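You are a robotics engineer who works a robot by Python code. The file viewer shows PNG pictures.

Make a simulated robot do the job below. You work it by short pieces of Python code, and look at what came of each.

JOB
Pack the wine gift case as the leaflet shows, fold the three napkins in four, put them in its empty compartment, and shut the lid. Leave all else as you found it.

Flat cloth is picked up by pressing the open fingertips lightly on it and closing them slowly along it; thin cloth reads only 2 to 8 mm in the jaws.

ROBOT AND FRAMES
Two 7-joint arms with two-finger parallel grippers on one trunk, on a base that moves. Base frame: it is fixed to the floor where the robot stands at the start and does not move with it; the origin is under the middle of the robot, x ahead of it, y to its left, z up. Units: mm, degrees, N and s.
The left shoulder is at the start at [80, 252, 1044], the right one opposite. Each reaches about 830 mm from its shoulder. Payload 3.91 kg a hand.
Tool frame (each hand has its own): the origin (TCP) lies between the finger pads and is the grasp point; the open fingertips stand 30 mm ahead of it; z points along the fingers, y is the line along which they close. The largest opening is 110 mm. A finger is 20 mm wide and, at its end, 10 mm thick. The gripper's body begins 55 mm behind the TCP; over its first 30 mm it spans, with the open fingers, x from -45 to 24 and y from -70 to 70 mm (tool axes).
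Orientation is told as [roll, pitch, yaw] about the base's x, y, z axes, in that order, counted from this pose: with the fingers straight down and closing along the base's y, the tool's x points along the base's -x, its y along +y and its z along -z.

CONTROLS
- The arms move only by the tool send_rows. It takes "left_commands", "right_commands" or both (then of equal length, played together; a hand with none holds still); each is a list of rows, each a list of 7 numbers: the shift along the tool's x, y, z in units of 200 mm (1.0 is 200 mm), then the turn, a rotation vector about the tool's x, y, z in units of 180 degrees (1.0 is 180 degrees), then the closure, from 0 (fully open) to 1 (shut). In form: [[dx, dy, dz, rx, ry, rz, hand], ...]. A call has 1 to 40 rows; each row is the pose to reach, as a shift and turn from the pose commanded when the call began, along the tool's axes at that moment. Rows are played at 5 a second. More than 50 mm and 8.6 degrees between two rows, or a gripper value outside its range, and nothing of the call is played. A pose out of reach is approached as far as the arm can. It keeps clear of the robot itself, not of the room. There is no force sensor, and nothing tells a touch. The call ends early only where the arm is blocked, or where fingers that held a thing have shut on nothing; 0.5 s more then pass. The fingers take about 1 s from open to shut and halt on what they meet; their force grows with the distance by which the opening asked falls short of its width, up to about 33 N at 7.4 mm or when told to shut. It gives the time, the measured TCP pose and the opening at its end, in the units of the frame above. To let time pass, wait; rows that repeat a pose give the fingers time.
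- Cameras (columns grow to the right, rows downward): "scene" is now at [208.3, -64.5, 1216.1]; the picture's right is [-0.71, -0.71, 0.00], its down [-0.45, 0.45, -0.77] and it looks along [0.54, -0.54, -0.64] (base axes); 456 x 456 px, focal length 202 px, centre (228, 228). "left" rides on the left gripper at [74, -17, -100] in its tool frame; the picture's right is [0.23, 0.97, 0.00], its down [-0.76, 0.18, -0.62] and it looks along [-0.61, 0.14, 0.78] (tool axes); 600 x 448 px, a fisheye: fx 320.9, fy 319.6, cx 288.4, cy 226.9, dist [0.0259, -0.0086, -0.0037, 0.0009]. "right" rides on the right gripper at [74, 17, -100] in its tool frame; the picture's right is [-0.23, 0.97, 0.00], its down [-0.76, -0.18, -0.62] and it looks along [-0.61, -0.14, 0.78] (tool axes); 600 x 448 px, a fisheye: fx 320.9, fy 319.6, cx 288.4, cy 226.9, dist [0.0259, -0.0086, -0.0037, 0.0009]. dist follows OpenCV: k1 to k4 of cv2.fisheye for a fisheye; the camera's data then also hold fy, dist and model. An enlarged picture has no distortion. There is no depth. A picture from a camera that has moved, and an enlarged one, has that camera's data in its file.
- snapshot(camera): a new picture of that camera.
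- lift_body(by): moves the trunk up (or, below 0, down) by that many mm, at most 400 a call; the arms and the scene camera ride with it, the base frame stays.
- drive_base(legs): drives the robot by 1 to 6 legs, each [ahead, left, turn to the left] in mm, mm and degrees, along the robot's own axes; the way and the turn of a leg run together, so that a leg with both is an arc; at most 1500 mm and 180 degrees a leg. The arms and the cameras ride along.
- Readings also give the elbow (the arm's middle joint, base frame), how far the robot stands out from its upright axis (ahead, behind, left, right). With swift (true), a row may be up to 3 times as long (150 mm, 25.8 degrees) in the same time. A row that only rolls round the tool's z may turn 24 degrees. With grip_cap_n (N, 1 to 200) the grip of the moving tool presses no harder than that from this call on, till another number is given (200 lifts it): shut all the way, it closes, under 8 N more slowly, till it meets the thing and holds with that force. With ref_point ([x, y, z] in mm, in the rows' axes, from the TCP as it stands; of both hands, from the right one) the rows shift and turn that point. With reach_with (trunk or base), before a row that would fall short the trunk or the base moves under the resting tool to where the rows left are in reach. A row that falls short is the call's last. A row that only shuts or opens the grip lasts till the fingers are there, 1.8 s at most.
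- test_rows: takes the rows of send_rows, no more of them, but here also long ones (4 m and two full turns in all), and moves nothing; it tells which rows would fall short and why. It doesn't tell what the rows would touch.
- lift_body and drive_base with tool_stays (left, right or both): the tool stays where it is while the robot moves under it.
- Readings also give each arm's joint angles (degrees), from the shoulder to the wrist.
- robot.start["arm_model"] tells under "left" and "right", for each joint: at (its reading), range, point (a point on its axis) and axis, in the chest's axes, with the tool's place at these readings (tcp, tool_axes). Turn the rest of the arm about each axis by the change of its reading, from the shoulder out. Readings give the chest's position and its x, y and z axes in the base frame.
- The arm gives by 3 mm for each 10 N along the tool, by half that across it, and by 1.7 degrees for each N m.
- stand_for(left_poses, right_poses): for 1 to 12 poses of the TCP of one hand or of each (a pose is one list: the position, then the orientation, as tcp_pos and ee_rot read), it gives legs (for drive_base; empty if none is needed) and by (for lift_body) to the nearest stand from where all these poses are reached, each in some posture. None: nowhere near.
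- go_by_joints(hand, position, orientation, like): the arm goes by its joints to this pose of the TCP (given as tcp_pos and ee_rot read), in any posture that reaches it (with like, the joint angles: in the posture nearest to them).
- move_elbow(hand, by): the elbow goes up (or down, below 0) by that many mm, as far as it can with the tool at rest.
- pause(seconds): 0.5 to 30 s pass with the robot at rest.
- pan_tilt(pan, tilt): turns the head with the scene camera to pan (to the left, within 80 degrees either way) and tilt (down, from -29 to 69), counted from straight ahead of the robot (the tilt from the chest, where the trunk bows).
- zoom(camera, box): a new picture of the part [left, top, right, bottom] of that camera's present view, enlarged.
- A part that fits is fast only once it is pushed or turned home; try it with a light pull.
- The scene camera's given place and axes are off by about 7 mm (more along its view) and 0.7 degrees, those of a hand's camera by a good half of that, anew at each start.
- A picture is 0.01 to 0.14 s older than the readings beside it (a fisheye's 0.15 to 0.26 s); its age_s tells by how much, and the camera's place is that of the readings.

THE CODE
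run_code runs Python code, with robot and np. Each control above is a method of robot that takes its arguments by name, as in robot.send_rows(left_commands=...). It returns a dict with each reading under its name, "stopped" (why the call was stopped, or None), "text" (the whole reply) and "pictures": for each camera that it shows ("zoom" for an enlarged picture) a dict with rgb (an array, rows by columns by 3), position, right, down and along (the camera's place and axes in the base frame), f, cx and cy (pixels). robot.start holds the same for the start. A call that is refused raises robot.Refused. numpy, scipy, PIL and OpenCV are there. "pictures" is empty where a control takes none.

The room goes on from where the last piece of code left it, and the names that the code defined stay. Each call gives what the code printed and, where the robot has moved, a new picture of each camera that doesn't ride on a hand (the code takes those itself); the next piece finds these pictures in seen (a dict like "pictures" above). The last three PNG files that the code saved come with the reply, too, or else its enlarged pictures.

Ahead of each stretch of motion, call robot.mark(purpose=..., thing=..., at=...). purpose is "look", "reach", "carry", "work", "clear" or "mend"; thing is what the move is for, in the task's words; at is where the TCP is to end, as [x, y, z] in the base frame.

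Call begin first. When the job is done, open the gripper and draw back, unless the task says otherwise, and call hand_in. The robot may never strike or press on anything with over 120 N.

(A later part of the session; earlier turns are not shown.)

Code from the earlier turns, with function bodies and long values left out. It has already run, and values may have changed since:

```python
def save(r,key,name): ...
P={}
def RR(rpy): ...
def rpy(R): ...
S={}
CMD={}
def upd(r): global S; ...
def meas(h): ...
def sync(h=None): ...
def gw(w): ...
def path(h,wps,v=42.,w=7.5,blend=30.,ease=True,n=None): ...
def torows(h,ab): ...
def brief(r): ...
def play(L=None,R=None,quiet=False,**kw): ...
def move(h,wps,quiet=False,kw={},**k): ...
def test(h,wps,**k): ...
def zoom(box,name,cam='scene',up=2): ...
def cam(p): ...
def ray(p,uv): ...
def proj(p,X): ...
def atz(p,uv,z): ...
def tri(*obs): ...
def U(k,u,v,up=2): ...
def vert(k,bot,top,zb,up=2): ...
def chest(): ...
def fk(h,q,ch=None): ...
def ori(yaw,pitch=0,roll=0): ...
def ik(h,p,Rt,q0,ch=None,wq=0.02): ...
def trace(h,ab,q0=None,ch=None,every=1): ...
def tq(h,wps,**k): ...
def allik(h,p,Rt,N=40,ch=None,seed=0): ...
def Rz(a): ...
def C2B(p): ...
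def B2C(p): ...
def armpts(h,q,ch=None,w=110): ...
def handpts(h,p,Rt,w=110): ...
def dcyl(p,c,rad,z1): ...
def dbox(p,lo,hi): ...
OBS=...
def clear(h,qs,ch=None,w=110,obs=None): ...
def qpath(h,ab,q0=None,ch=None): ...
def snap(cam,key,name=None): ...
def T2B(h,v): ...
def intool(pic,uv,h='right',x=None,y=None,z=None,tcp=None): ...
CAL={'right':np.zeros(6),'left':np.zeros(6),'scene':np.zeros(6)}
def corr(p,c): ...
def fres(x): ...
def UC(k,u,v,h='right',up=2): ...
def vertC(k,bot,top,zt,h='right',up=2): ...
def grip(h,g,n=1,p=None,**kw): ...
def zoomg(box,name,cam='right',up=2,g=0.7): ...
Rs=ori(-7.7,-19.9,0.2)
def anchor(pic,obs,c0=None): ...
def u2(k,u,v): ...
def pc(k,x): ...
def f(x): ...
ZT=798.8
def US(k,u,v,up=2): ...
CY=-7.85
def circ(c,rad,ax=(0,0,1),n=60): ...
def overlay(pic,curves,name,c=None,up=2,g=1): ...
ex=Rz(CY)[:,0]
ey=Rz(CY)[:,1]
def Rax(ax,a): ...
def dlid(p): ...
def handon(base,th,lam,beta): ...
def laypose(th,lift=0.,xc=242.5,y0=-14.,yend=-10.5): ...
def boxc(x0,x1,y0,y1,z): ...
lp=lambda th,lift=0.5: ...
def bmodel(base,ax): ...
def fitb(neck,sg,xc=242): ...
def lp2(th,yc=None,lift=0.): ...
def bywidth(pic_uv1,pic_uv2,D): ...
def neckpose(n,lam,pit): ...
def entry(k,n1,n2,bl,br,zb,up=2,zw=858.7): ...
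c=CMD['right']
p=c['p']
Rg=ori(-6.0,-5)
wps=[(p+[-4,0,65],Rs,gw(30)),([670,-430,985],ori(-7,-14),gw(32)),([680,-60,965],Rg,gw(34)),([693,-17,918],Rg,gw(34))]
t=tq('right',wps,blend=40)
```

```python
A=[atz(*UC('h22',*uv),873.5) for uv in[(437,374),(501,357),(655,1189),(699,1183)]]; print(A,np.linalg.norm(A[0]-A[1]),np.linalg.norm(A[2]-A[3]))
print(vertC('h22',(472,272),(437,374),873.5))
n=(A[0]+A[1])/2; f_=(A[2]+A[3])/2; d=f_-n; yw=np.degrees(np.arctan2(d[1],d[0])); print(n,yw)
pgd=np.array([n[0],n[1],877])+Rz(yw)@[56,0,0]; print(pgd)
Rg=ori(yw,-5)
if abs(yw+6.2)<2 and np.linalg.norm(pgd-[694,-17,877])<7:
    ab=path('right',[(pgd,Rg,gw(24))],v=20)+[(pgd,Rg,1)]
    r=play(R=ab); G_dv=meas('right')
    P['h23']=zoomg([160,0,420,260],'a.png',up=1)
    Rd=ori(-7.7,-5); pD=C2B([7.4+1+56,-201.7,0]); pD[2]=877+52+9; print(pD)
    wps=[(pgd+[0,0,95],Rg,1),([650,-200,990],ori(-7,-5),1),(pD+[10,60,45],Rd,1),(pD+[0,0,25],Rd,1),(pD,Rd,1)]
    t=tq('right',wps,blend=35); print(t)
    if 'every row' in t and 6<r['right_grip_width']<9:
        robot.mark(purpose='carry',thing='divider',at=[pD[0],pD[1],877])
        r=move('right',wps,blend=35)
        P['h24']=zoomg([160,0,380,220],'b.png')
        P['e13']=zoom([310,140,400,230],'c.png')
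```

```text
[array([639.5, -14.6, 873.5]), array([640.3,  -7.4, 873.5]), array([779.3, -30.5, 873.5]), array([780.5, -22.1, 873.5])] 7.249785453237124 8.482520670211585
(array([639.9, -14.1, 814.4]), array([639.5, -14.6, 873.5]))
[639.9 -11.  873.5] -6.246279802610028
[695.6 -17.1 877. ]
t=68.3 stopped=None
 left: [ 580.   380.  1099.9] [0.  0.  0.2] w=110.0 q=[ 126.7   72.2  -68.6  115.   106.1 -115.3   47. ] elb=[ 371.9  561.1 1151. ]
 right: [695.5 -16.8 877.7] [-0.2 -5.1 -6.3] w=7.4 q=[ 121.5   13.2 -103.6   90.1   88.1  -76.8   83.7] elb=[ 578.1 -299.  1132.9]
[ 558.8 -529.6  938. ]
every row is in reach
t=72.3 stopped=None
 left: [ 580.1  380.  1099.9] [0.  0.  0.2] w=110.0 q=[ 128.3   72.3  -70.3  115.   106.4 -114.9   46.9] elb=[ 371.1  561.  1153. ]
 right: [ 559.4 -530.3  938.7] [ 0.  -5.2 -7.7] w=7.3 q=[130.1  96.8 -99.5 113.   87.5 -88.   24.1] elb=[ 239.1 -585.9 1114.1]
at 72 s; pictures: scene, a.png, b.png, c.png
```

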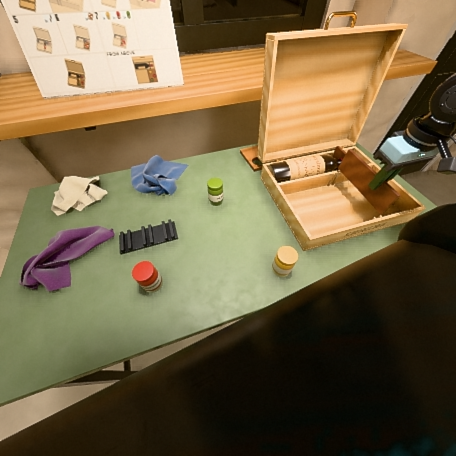

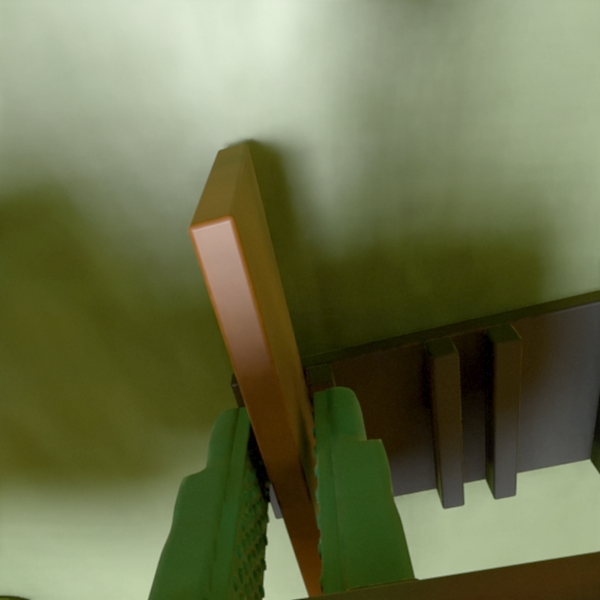

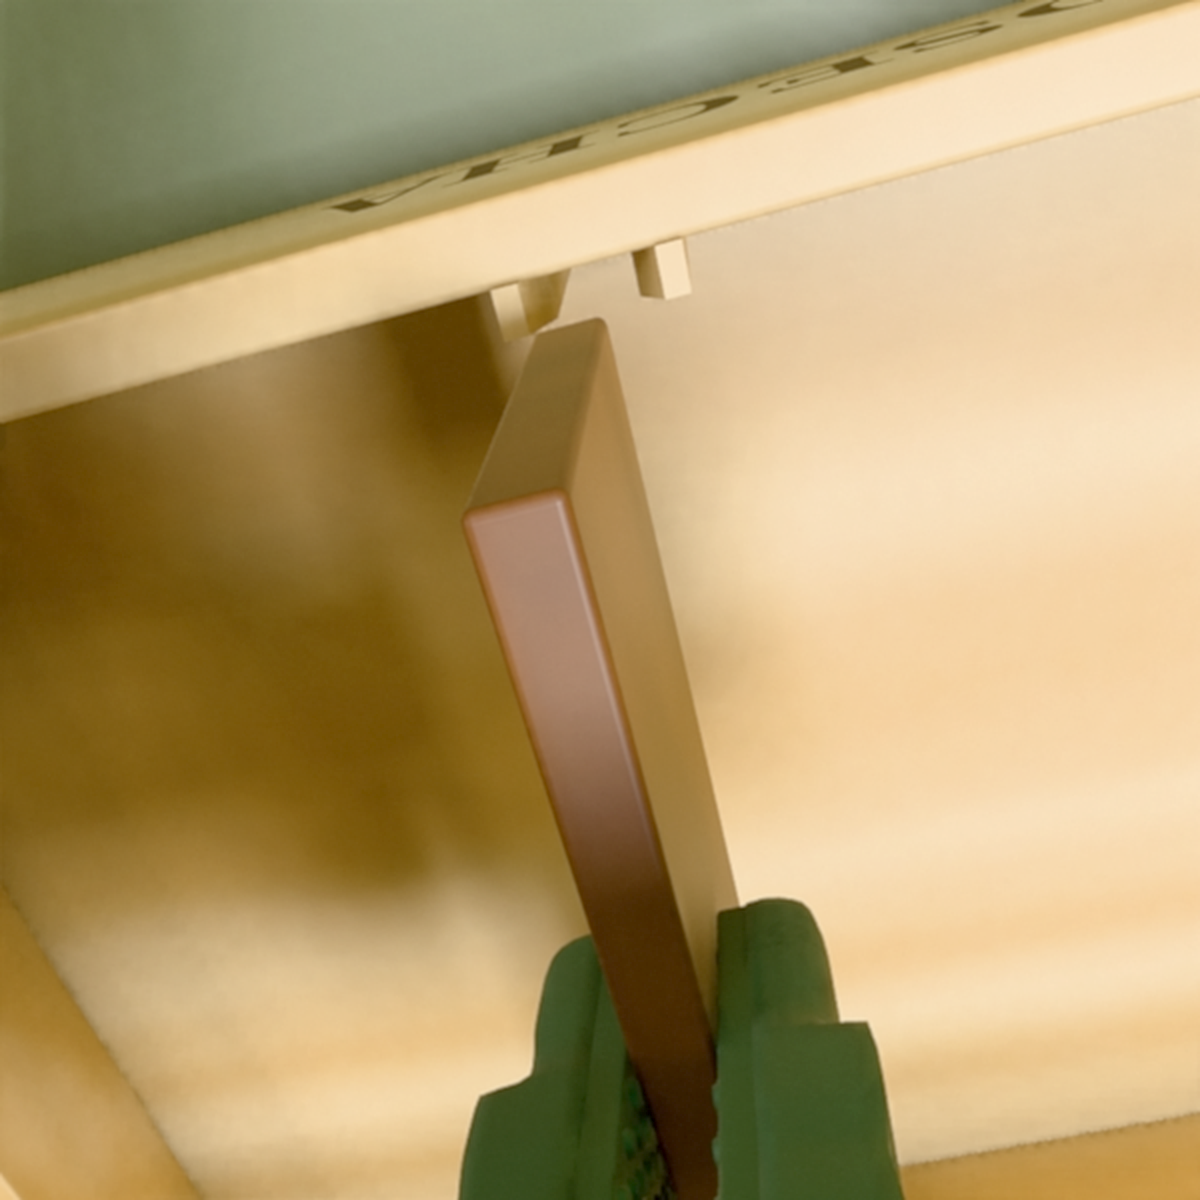

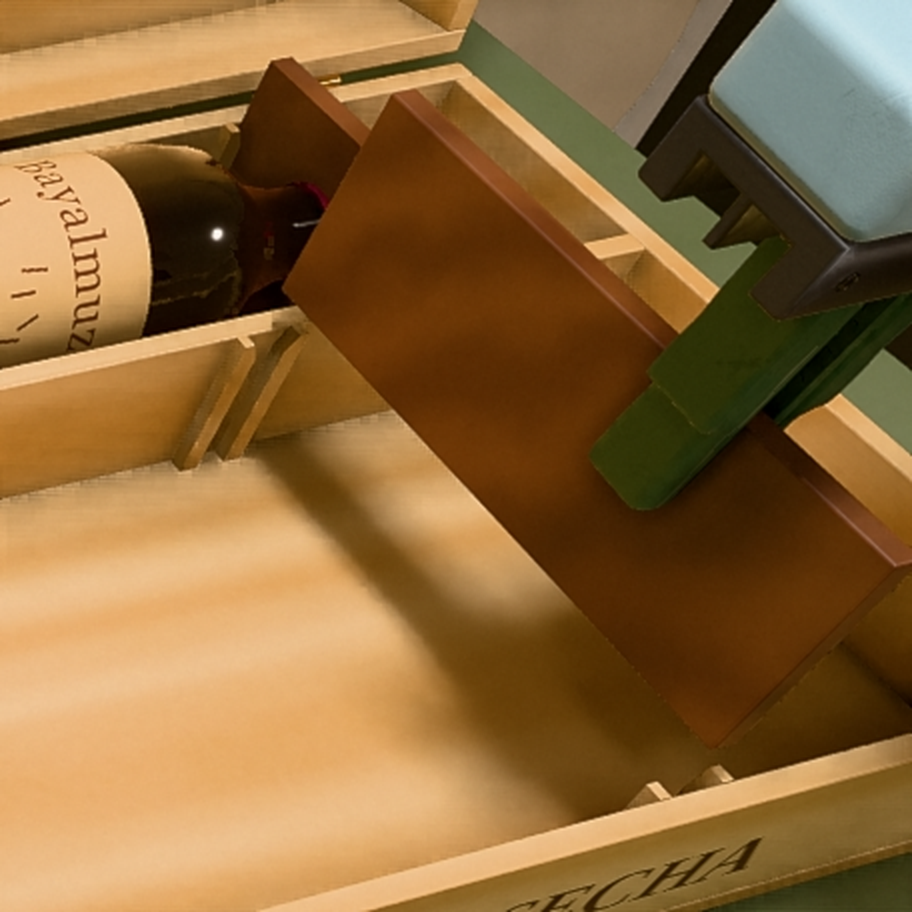

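```python
zb=806.5+61
for zb_ in (zb,zb+3): entry('h24',(518,282),(654,245),(536,335),(604,316),zb_)
print('wall',[B2C(atz(*UC('h24',*uv),858.7)) for uv in[(0,421),(1200,100)]])
w1,w2=[atz(*UC('h24',*uv),858.7) for uv in[(0,421),(1200,100)]]; print(np.degrees(np.arctan2(-(w2-w1)[0],(w2-w1)[1])))
a=atz(*UC('h24',462,518),934.5); b=atz(*UC('h24',622,1060),934.5); print(np.degrees(np.arctan2((b-a)[1],(b-a)[0])))
print('scene vert',[B2C(x) for x in vertC('e13',(717,749),(902,566),934,h='scene')],[B2C(x) for x in vertC('e13',(283,287),(396,94),934,h='scene')])
for z in (866,869): print(z,B2C(atz(*US('e13',717,749),z)),B2C(atz(*US('e13',283,287),z)))
print('ribs',[B2C(atz(*US('e13',*uv),858.4)) for uv in[(668,797),(721,783),(246,335),(292,324)]])
```

```text
h24 slot [ 501.3 -519.9  858.7] board [ 504.6 -522.8  867.5] offset [ 3.7 -2.4  8.8]
h24 slot [ 501.3 -519.9  858.7] board [ 504.2 -522.4  870.5] offset [ 3.2 -2.1 11.8]
wall [array([   5.7, -269.6,   59.9]), array([   6.5, -135.1,   59.9])]
-8.169240980594992
-9.246564178332623
scene vert [array([  11.5, -203.7,   69.5]), array([  10.5, -204.1,  135.2])] [array([ 198.6, -206. ,   69.5]), array([ 197.1, -207.3,  135.2])]
866 [  12.6 -206.3   67.2] [ 200.8 -208.7   67.2]
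869 [  11.1 -202.8   70.2] [ 197.9 -205.2   70.2]
ribs [array([   7.1, -192.3,   59.6]), array([   6.9, -208.3,   59.6]), array([ 192. , -193.6,   59.6]), array([ 192.3, -210. ,   59.6])]
at 72 s; pictures: none, as the robot has not moved
```

```python
Rd=ori(-7.4,-5)
p=CMD['right']['p']-2.2*ex+2.6*ey
r=play(R=[(p+[0,0,-3],Rd,1),(p+[0,0,-9],Rd,1)])
P['h25']=zoomg([200,0,320,120],'b.png',up=1)
P['e14']=zoom([310,140,400,230],'c.png')
```

```text
t=73.1 stopped=None
 left: [ 580.1  379.9 1100.2] [0.  0.  0.1] w=110.0 q=[ 128.4   72.3  -70.2  114.9  106.4 -115.    46.9] elb=[ 371.1  561.  1153. ]
 right: [ 557.  -527.1  930.2] [ 0.  -5.2 -7.2] w=7.3 q=[ 135.2   97.3 -105.5  113.9   86.5  -87.5   24.1] elb=[ 237.9 -586.  1109. ]
at 73 s; pictures: scene, b.png, c.png
```

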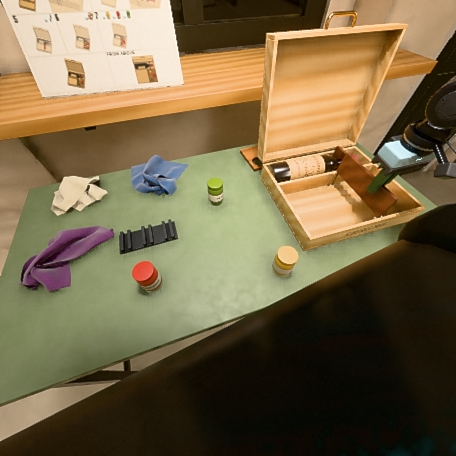

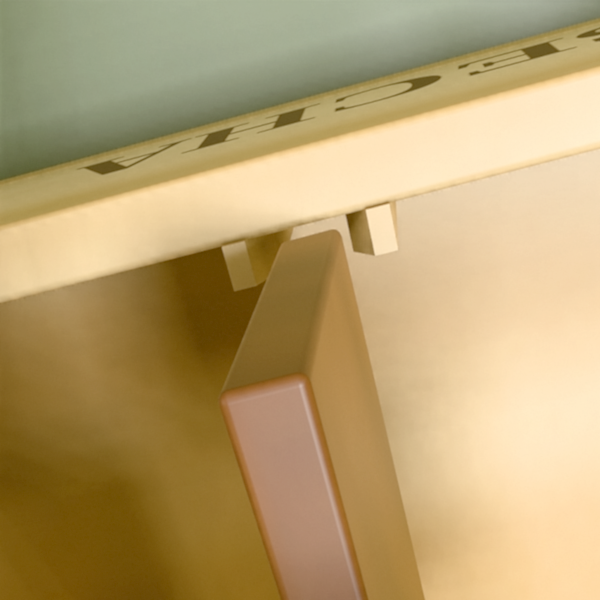

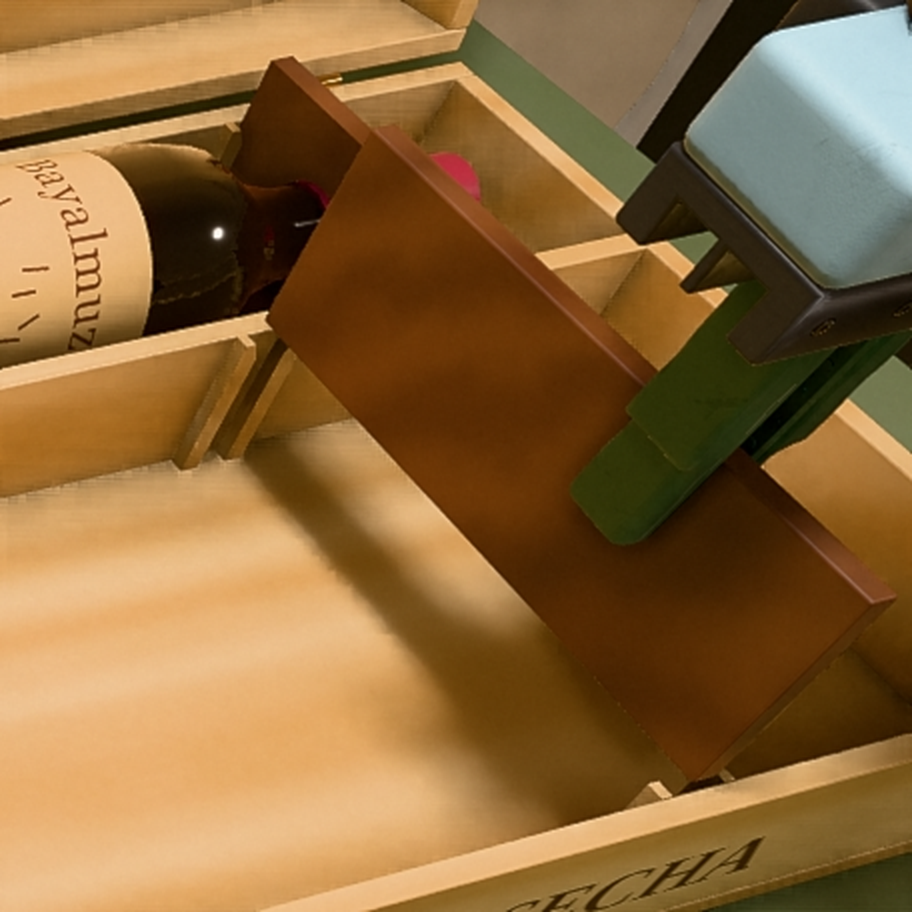

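```python
p=CMD['right']['p']-0.3*ex
r=play(R=[(p+[0,0,-dz],Rd,1) for dz in(3,7,12)])
P['h26']=zoomg([200,0,320,120],'b.png',up=1)
P['e15']=zoom([310,140,400,230],'c.png')
```

```text
t=74.0 stopped=None
 left: [ 580.   379.9 1099.9] [0.  0.  0.2] w=110.0 q=[ 128.4   72.3  -70.2  114.9  106.4 -115.    46.9] elb=[ 371.1  561.  1153. ]
 right: [ 557.  -527.8  918.6] [-0.1 -5.3 -7.3] w=7.3 q=[ 133.9   97.3 -106.3  113.9   85.6  -85.3   24.3] elb=[ 237.1 -586.  1108.1]
at 74 s; pictures: scene, b.png, c.png
```

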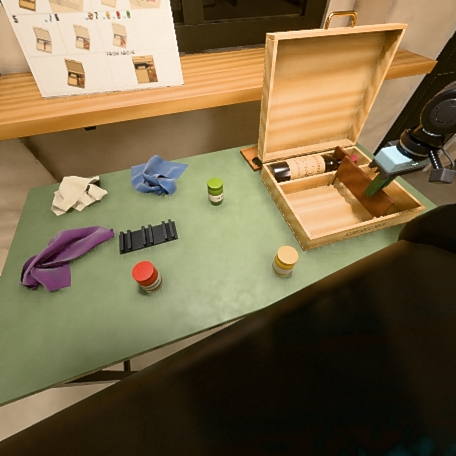

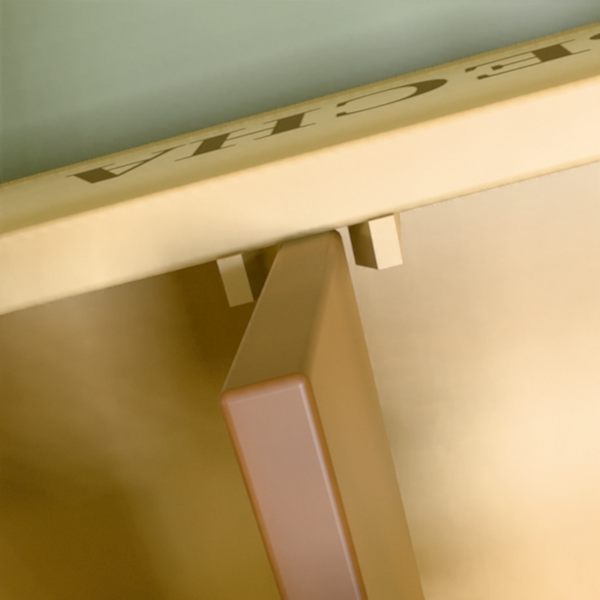

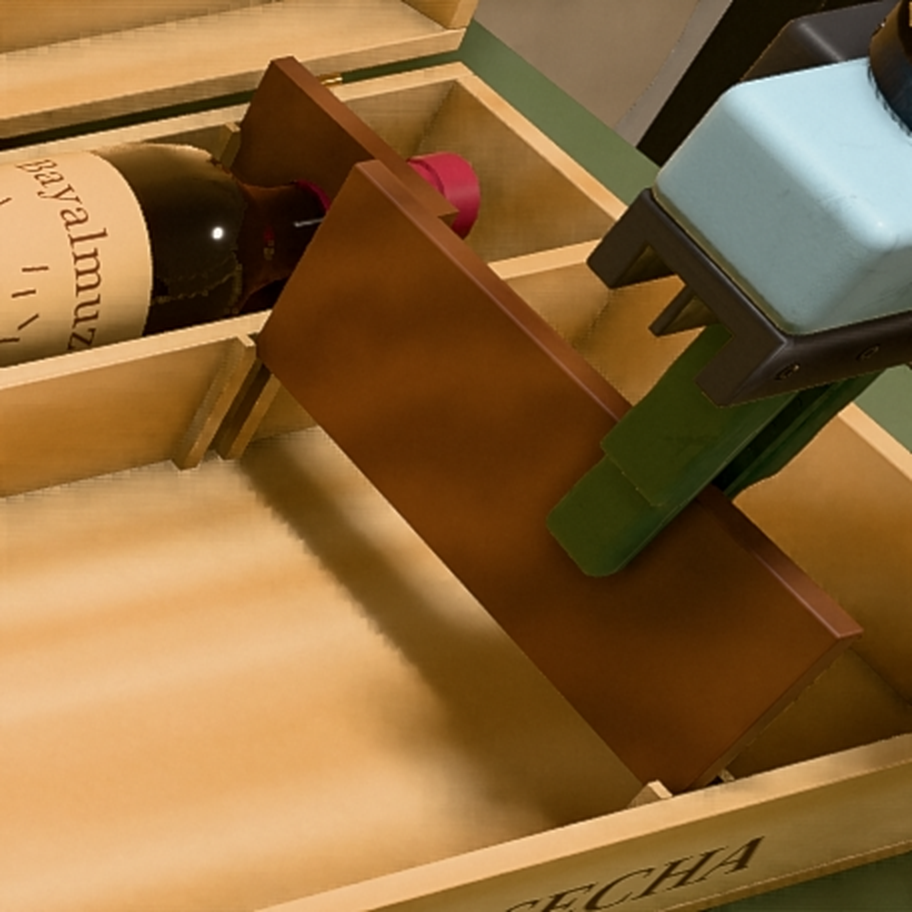

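```python
p=CMD['right']['p']
r=move('right',[(p+[0,0,-46],Rd,1)],v=12)
P['e16']=zoom([310,140,400,230],'c.png')
P['e17']=zoom([195,120,295,220],'b.png')
```

```text
t=75.7 stopped=None
 left: [ 579.9  380.2 1099.7] [0.  0.  0.2] w=110.0 q=[ 128.3   72.3  -70.3  115.   106.4 -115.    46.9] elb=[ 371.1  561.  1153. ]
 right: [ 558.1 -527.3  876.1] [-0.3 -5.  -7.3] w=7.3 q=[ 128.9   96.1 -109.6  112.8   83.   -77.9   25. ] elb=[ 243.1 -586.1 1109. ]
off cmd right [ 1.4 -0.6  5.1]
at 76 s; pictures: scene, c.png, b.png
```

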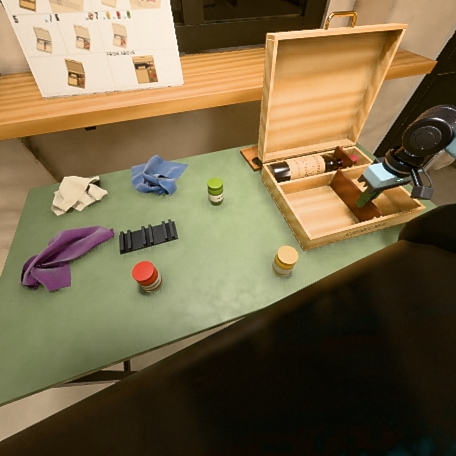

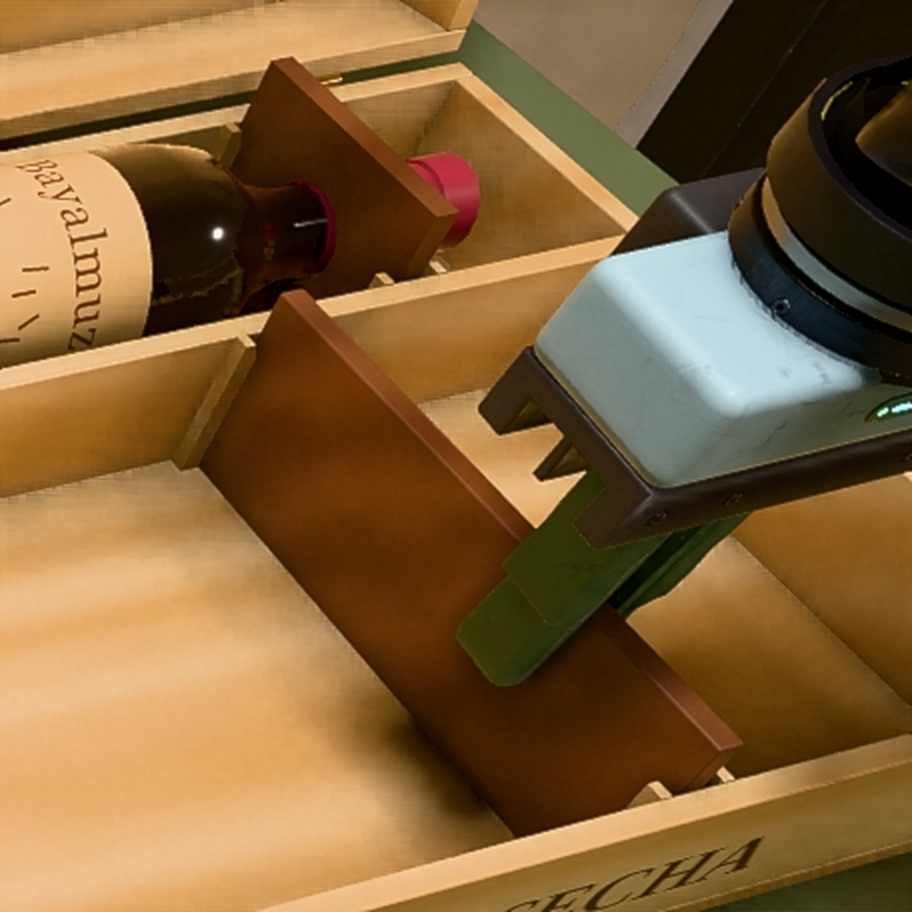

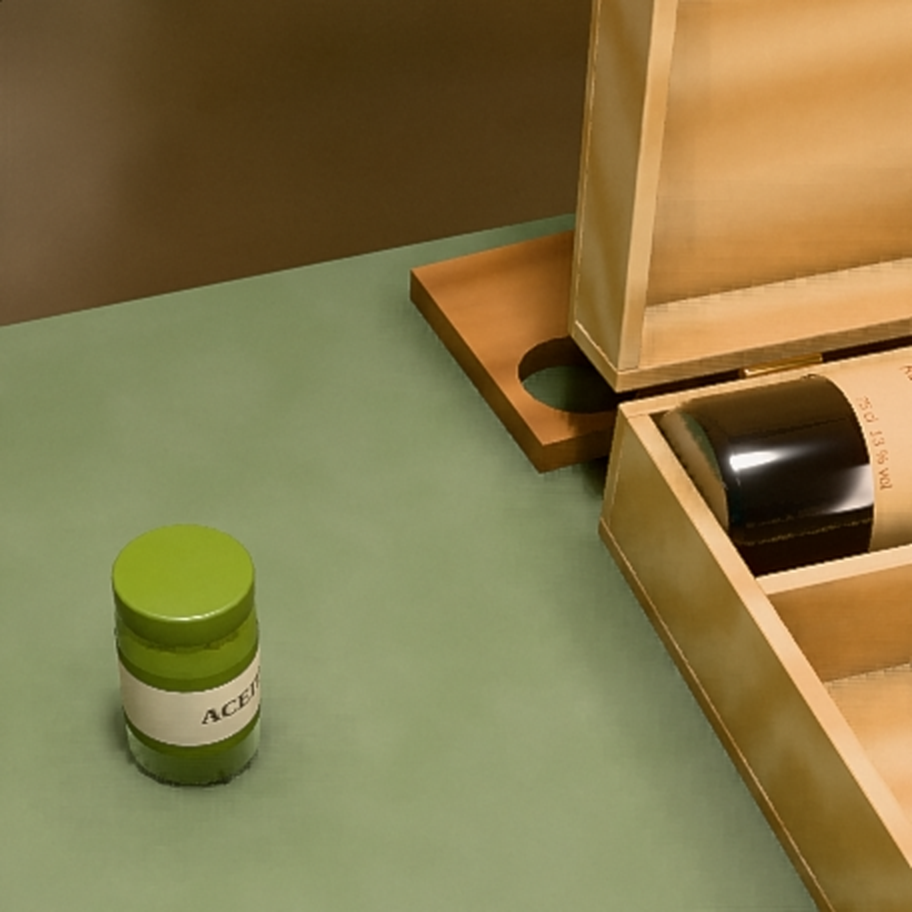

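```python
zt=ZT+14
print('corners',[atz(*US('e17',*v),zt) for v in[(411,269),(540,445),(574,233)]],vertC('e17',(540,472),(540,445),zt,h='scene'))
hp=np.array([atz(*US('e17',*v),zt) for v in[(517,373),(528,350),(568,337),(530,398),(560,410),(600,411)]])
def fitc(pts):
    A=np.c_[2*pts[:,:2],np.ones(len(pts))]; s=np.linalg.lstsq(A,(pts[:,:2]**2).sum(1),rcond=None)[0]; return s[:2],np.sqrt(s[2]+s[0]**2+s[1]**2)
print('hole',fitc(hp))
print('lid back corner',B2C(atz(*US('e17',569,331),856)),atz(*US('e17',569,331),856))
print('blue tip',atz(corr(P['s4'],CAL['scene']),(187,165),ZT+3),atz(corr(P['s4'],CAL['scene']),(171,195),ZT+3))
print('green',atz(*US('e17',184,571),ZT+76),atz(*US('e17',194,745),ZT))
o,C=chest(); ch2=(o+[60,0,0],C)
Rk=ori(87,55); print(Rk)
tip=np.array([889,-396,809.]); pk=tip-Rk[:,2]*30
q0=S['right_joint angles']
wps=[(CMD['right']['p']+[60,0,110],Rd,0.7),([720,-300,1000],ori(30,15),1),([870,-290,900],ori(80,45),1),(pk+[0,0,30],Rk,1),(pk,Rk,1),(pk+[5,190,0],Rk,1)]
ab=path('right',wps,blend=30); trace('right',ab,q0,ch2,every=4); clear('right',qpath('right',ab,q0,ch2)[4:],ch2,w=0)
```

```text
corners [array([ 977.5, -364.8,  812.8]), array([ 855.6, -358.2,  812.8]), array([ 971.5, -439.3,  812.8])] (array([ 854.9, -359.3,  800.2]), array([ 855.6, -358.2,  812.8]))
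hole (array([ 887.3, -392.4]), np.float64(23.906013215156424))
lid back corner [342.3  -0.6  57.2] [ 861.6 -368.4  856. ]
blue tip [ 987.5 -155.7  801.8] [865.2 -62.3 801.8]
green [ 783.1 -184.3  874.8] [ 781.  -182.9  798.8]
[[-0.  -1.  -0. ]
 [-0.6  0.1 -0.8]
 [ 0.8  0.  -0.6]]
0 [ 566.7 -526.7  889.2] [ 0.  -5.  -7.4] q [ 129.  106. -106.  121.   82.  -82.   23.] e0.0 elb [ 247. -580. 1100.] wr [ 550. -525. 1079.]
4 [ 640.3 -474.9  985.3] [-1.2 -0.5  1.1] q [135.  87. -98. 114.  93. -98.  26.] e0.0 elb [ 354. -582. 1130.] wr [ 639. -471. 1175.]
8 [ 708.9 -324.5  997.9] [-0.6 12.9 25.9] q [ 133.   55.  -98.  103.  103. -104.   22.] e0.0 elb [ 515. -509. 1169.] wr [ 746. -304. 1183.]
12 [ 784.4 -295.7  957.1] [-3.7 27.8 49.7] q [ 128.   34. -105.   81.   93. -109.   -6.] e0.0 elb [ 596. -415. 1162.] wr [ 832. -220. 1125.]
16 [ 859.3 -293.5  906.1] [-1.  43.3 76.4] q [ 122.   17. -115.   57.   79. -106.  -39.] e0.0 elb [ 634. -321. 1131.] wr [ 887. -166. 1044.]
20 [ 890.9 -348.8  826.4] [ 0. 55. 87.] q [ 112.   11. -125.   40.   69.  -95.  -52.] e0.0 elb [ 635. -288. 1065.] wr [ 899. -193.  935.]
24 [ 894.9 -196.   826.2] [ 0. 55. 87.] q [ 103.  -14. -117.   11.   63.  -98.  -59.] e11.2 elb [ 610. -144. 1027.] wr [889. -45. 940.]
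25 [ 895.3 -181.5  826.2] [ 0. 55. 87.] q [ 103.  -15. -117.   11.   63.  -99.  -58.] e14.9 elb [ 608. -137. 1027.] wr [885. -32. 942.]
ik err 24 4
ik err 25 11
ik err 26 15
{'lid': (6, 'finger', 14), 'case': (46, 'body', 15), 'yellow': (109, 'upper', 19), 'red': (140, 'fore', 21), 'green': (10, 'body', 20), 'table': (5, 'finger', 16)}
at 76 s; pictures: none, as the robot has not moved
```

```python
c=CMD['right']; p=c['p']
robot.mark(purpose='clear',thing='divider',at=list(p+[0,0,100]))
ab=[(p+[1,0,4],Rd,gw(26))]; CMD_b=dict(c)
play(R=ab,quiet=True)
r=move('right',[(p+[5,0,95],Rd,gw(26))],quiet=True)
robot.mark(purpose='reach',thing='jar tray behind the lid',at=list(pk))
t0=S['time_s']; r=upd(robot.drive_base(legs=[[70,0,0]])); print(r['stopped'],r['time_s']-t0,r['robot x, y, heading'],r['chest position'],r['stands out']); sync()
OBS['green']=lambda p:dcyl(p,(782,-184),23,876)
wps=[([730,-300,1000],ori(30,15),1),([888,-285,905],ori(82,47),1),(pk+[1,12,32],Rk,1)]
drag=[(pk,Rk,1),(pk+[2,60,0],Rk,1),(tip+[5,180,-2]-ori(87,35)[:,2]*30,ori(87,35),1)]
ab=path('right',wps+drag,blend=25); qs=qpath('right',ab); clear('right',qs[4:],w=0); t=tq('right',wps+drag,blend=25); print(t)
```

```text
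None 1.6000000000000085 [249.3, -0.3, 0.3] [298.6, 0.1, 1129.7] [450.0, 300.0, 630.0, 650.0]
{'lid': (17, 'finger', 12), 'case': (42, 'body', 13), 'yellow': (142, 'upper', 14), 'red': (238, 'fore', 18), 'green': (22, 'body', 16), 'table': (4, 'finger', 16)}
every row is in reach
at 79 s; pictures: scene
```

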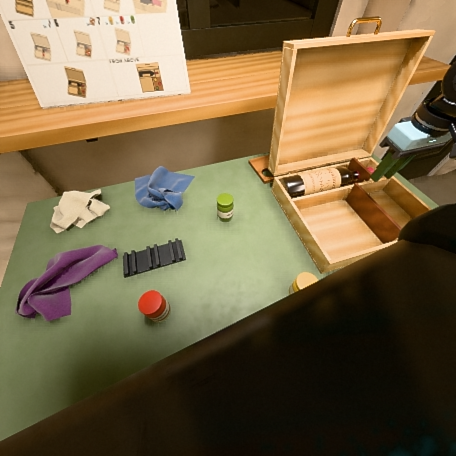

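```python
r=move('right',wps,blend=25)
snap('right','R9','b.png')
P['e18']=zoom([225,125,301,201],'a.png')
```

```text
t=83.3 stopped=None
 left: [ 649.6  380.5 1100. ] [0.  0.  0.2] w=110.0 q=[ 128.3   72.2  -69.8  114.9  106.5 -115.3   47. ] elb=[ 441.  561. 1151.]
 right: [ 891.4 -359.   857.7] [ 0.1 54.9 87.4] w=0.0 q=[ 119.1   14.9 -129.3   51.5   73.2  -95.6  -48.3] elb=[ 645.2 -315.  1104. ]
at 83 s; pictures: scene, b.png, a.png
```

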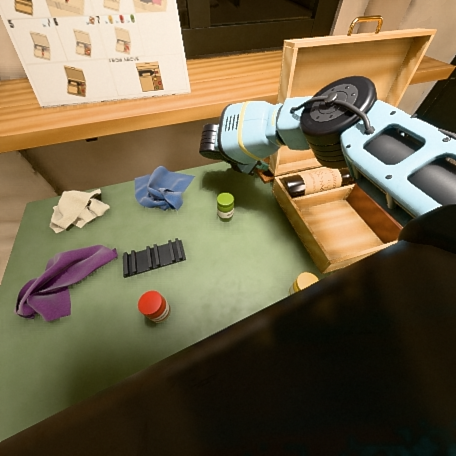

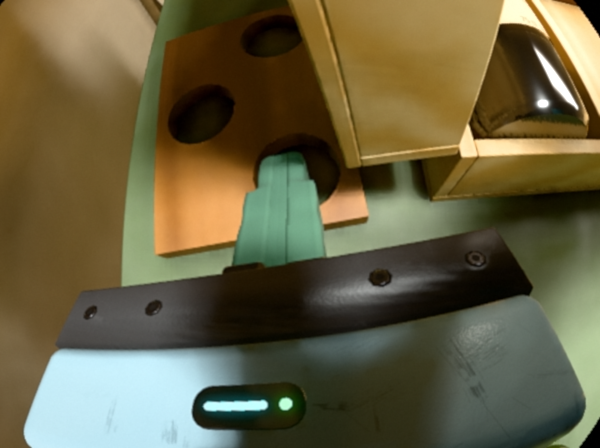

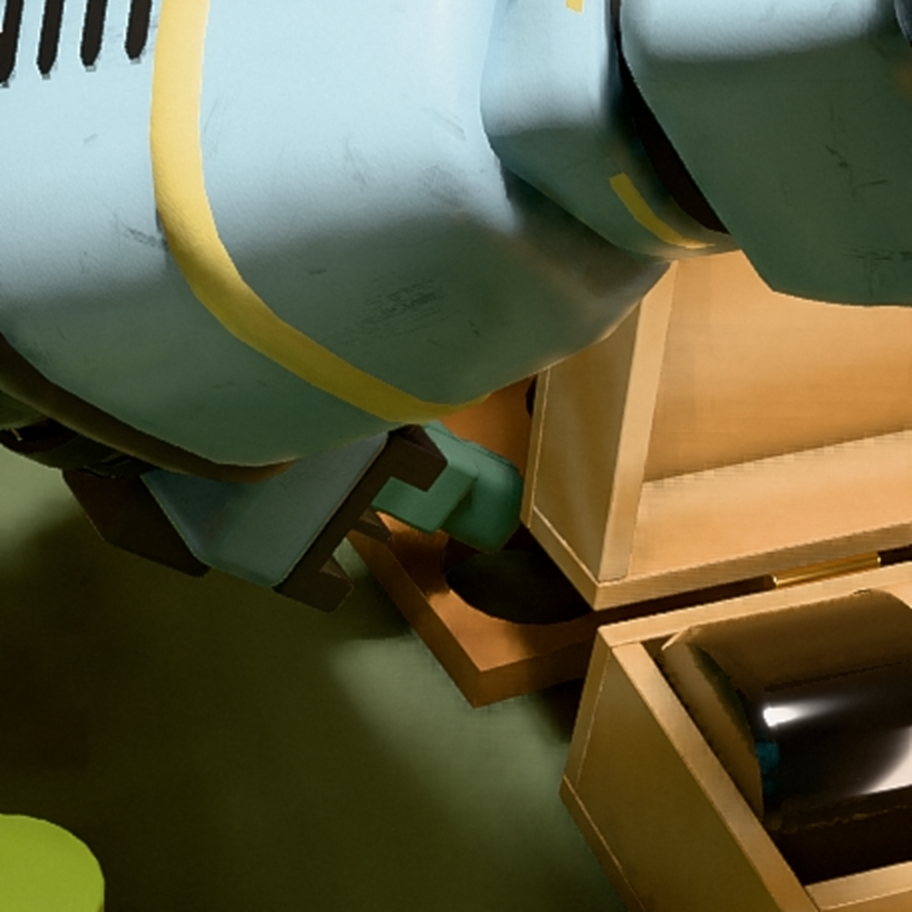

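```python
P['h27']=zoomg([130,0,410,280],'a.png')
for z in(808,812.8,817):
    a,b,c=[atz(*UC('R9',*uv,up=1),z) for uv in[(155.5,255),(368,217),(167,42)]]; print(z,a,b,c,np.linalg.norm(a-b),np.linalg.norm(a-c))
print(T2B('right',[0,0,30]))
```

```text
808 [ 984.  -367.7  808. ] [ 854.1 -362.3  808. ] [ 976.8 -564.8  808. ] 130.0759516054482 197.2451344322878
812.8 [ 981.  -366.2  812.8] [ 854.7 -360.9  812.8] [ 974.  -557.7  812.8] 126.39802003556913 191.66797664116876
817 [ 978.3 -364.9  817. ] [ 855.3 -359.7  817. ] [ 971.5 -551.5  817. ] 123.17982991192488 186.7879635739394
[ 890.2 -383.5  840.4]
at 83 s; pictures: a.png
```

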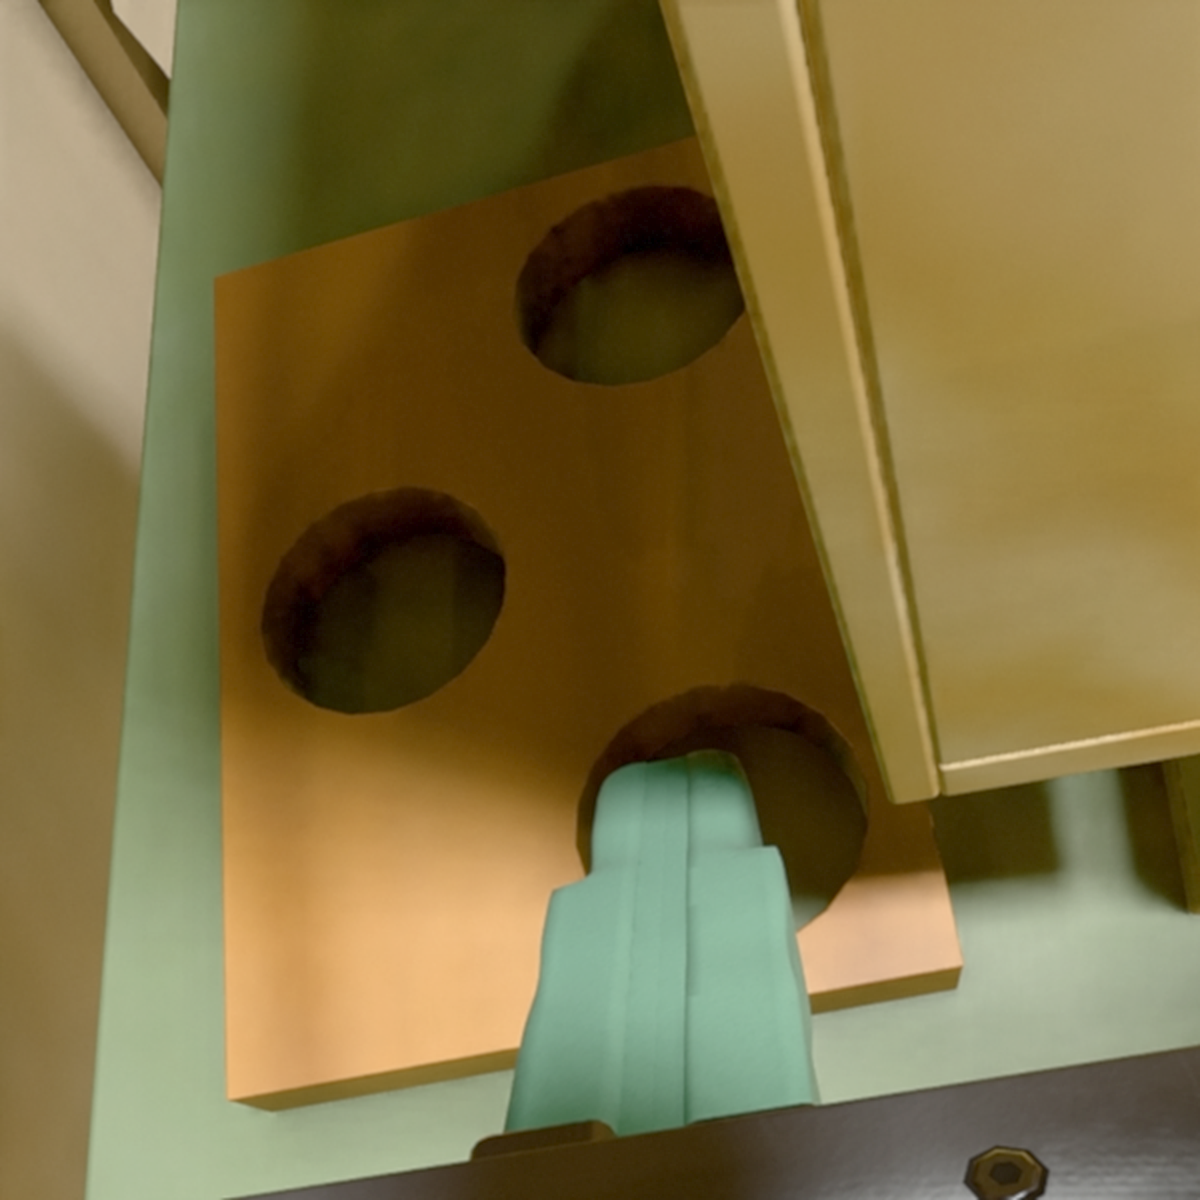

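```python
zt=819.5
H=[]
for pts in([(577,830),(610,740),(680,693),(745,683),(820,715),(868,810),(850,880),(800,927)],[(261,622),(300,535),(405,486),(480,520),(506,580),(460,675),(360,714),(290,690)],[(515,300),(560,222),(660,185),(712,198),(744,315),(680,370),(610,385),(540,355)]):
    H.append(fitc(np.array([atz(*UC('h27',*uv),zt) for uv in pts]))); print(H[-1])
cs=[atz(*UC('h27',*uv),zt) for uv in[(229,1100),(962,966),(215,278),(694,138)]]; print(cs,np.linalg.norm(cs[0]-cs[1]),np.linalg.norm(cs[0]-cs[2]))
u=(cs[2]-cs[0])[:2]; u/=np.linalg.norm(u); v=(cs[1]-cs[0])[:2]; v/=np.linalg.norm(v)
print([((h[0]-cs[0][:2])@u,(h[0]-cs[0][:2])@v) for h in H])
tip=np.array([H[0][0][0]+1,H[0][0][1]-4,816.]); pk=tip-Rk[:,2]*30; print(tip)
Rk2=ori(87,38)
robot.mark(purpose='reach',thing='jar tray',at=list(pk))
r=move('right',[(pk+[0,2,14],Rk,1),(pk,Rk,1)],v=12,blend=5)
P['h28']=zoomg([130,0,410,280],'a.png',up=1)
```

```text
(array([ 886.8, -393.7]), np.float64(24.386512495761906))
(array([ 941. , -454.4]), np.float64(24.627587497903026))
(array([ 881.9, -511.2]), np.float64(24.71836265264824))
[array([ 976.6, -364. ,  819.5]), array([ 855.2, -359.2,  819.5]), array([ 971.1, -548.5,  819.5]), array([ 864. , -544.1,  819.5])] 121.49672897696968 184.59580540205872
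[(np.float64(32.35917442175547), np.float64(88.52001644951237)), (np.float64(91.42420498598376), np.float64(31.954709451015113)), (np.float64(149.89335639903632), np.float64(88.8241112705494))]
[ 887.8 -397.7  816. ]
t=84.6 stopped=None
 left: [ 649.6  380.5 1099.8] [0.  0.  0.2] w=110.0 q=[ 128.1   72.3  -69.9  115.   106.4 -115.    46.9] elb=[ 441.1  561.  1152. ]
 right: [ 889.7 -373.5  832.7] [ 0.1 54.9 87.3] w=0.0 q=[ 114.2   16.4 -124.7   48.8   67.5  -95.   -49.2] elb=[ 641.9 -322.1 1080. ]
at 85 s; pictures: scene, a.png
```

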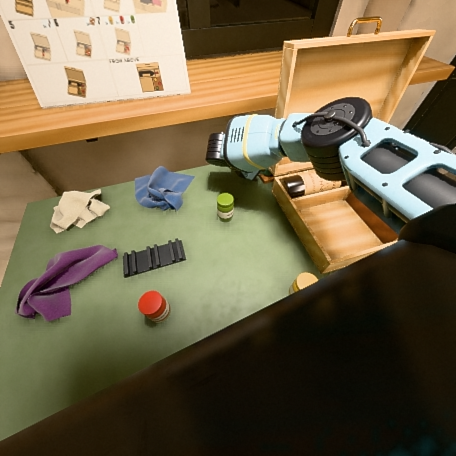

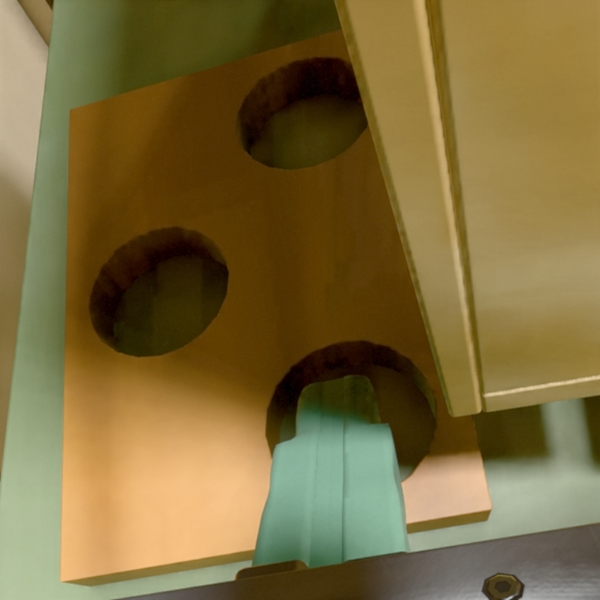

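```python
robot.mark(purpose='work',thing='jar tray, drawn out from behind the lid',at=list(tip+[4,182,20]))
wps=[(pk+[1,55,0],Rk,1),(tip+[2,110,-1]-ori(87,45)[:,2]*30,ori(87,45),1),(tip+[3,182,-2]-Rk2[:,2]*30,Rk2,1)]
clear('right',qpath('right',path('right',wps,v=18,blend=0)),w=0)
r=move('right',wps,v=18,blend=0)
snap('right','R10','b.png')
```

```text
{'lid': (17, 'cam', 0), 'case': (41, 'body', 0), 'yellow': (147, 'upper', 3), 'red': (234, 'fore', 11), 'green': (19, 'body', 8), 'table': (11, 'finger', 8)}
t=87.3 stopped=None
 left: [ 649.4  380.3 1100.2] [0.  0.  0.2] w=110.0 q=[ 127.9   72.3  -70.   115.   106.3 -114.9   46.9] elb=[ 440.   560.8 1152.9]
 right: [ 892.1 -197.3  838.1] [ 0.1 37.8 87.1] w=0.0 q=[ 112.8    2.3 -112.    41.    75.7  -97.4  -46.6] elb=[ 648.  -237.  1078.9]
at 87 s; pictures: scene, b.png
```

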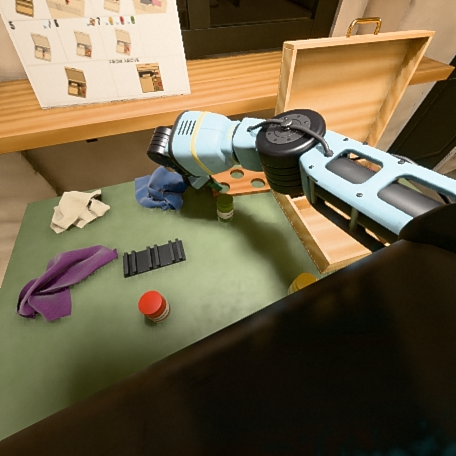

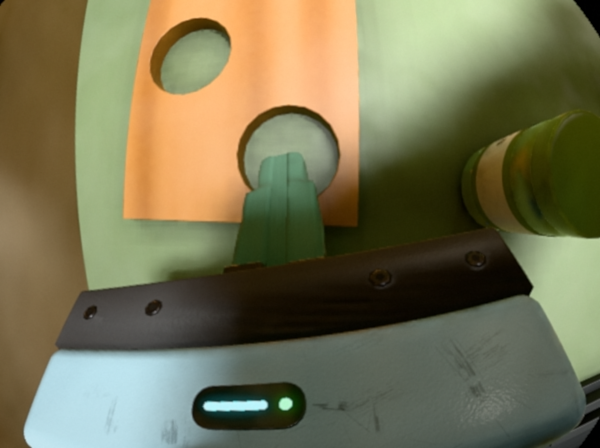

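```python
for zt in(816,819.5):
    a,b=[atz(*UC('R10',*uv,up=1),zt) for uv in[(123.5,218),(357.5,225.5)]]; print(zt,a,b,np.linalg.norm(a-b))
zt=818.5
h1=fitc(np.array([atz(*UC('R10',*uv,up=1),zt) for uv in[(236.5,152),(250,122),(290,105),(327,120),(340,155),(330,183),(248,185)]]))
h2=fitc(np.array([atz(*UC('R10',*uv,up=1),zt) for uv in[(150,65),(168,33),(200,17.5),(230,38),(218,70),(180,93),(160,90)]]))
a,b,c,d=[atz(*UC('R10',*uv,up=1),zt) for uv in[(123.5,218),(357.5,225.5),(150,0),(356,0)]]
u=((c-a)/np.linalg.norm(c-a)+(d-b)/np.linalg.norm(d-b))[:2]; u/=np.linalg.norm(u); ty=np.degrees(np.arctan2(u[1],u[0]))+90; print(h1,h2,ty,np.degrees(np.arctan2(*(a-b)[[1,0]])))
pc_=h1[0]+u*58.7; print(pc_)
Rt_=ori(ty,-14)
tipT=np.array([*pc_,zt-14+2+2.4]); pT=tipT-Rt_[:,2]*30; print(pT)
p0=CMD['right']['p']
wps=[(p0+[0,8,45],Rk2,1),([872,-235,900],ori(35,8),0.5),(pT+[-6,0,50],Rt_,gw(100))]
clear('right',qpath('right',path('right',wps+[(pT,Rt_,gw(100))],blend=20))[2:],w=100); print(tq('right',wps+[(pT,Rt_,gw(100))],blend=20))
```

```text
816 [ 984.8 -215.2  816. ] [ 864.2 -183.   816. ] 124.81857111577486
819.5 [ 982.3 -214.6  819.5] [ 864.5 -183.1  819.5] 121.90772101789828
(array([ 888.2, -223.7]), np.float64(24.476080643888363)) (array([ 928.1, -294.8]), np.float64(24.09983610203687)) -14.775143586903383 -14.956948044826385
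[ 873.2 -280.4]
[ 866.2 -278.6  838. ]
{'lid': (16, 'body', 15), 'case': (36, 'body', 16), 'yellow': (169, 'upper', 0), 'red': (262, 'body', 0), 'green': (19, 'finger', 3), 'table': (7, 'finger', 16)}
every row is in reach
at 87 s; pictures: scene
```

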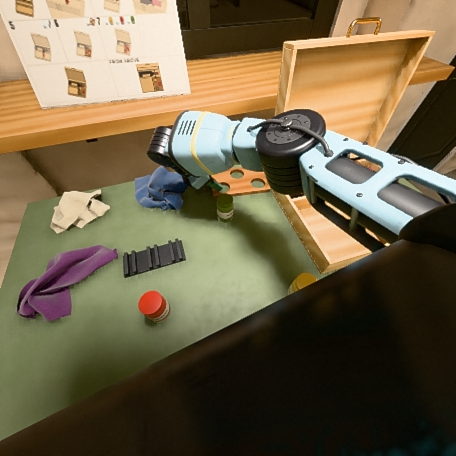

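```python
robot.mark(purpose='reach',thing='jar tray',at=list(pT))
wps=[(p0+[0,8,45],Rk2,1),([872,-235,900],ori(35,8),0.5),(pT+[-8,6,62],Rt_,gw(100)),(pT+[-4,1,32],Rt_,gw(100))]
r=move('right',wps,blend=20)
P['h29']=zoomg([90,0,500,330],'a.png')
```

```text
t=91.8 stopped=None
 left: [ 649.5  380.5 1100.1] [0.  0.  0.2] w=110.0 q=[ 128.    72.3  -70.   115.   106.3 -115.    46.9] elb=[ 440.   560.8 1152.9]
 right: [ 862.3 -277.6  869.9] [ -0.1 -13.9 -14.8] w=101.1 q=[114.6  43.  -96.1  87.   75.4 -74.5  61.8] elb=[ 580.  -456.9 1100.9]
at 92 s; pictures: scene, a.png
```

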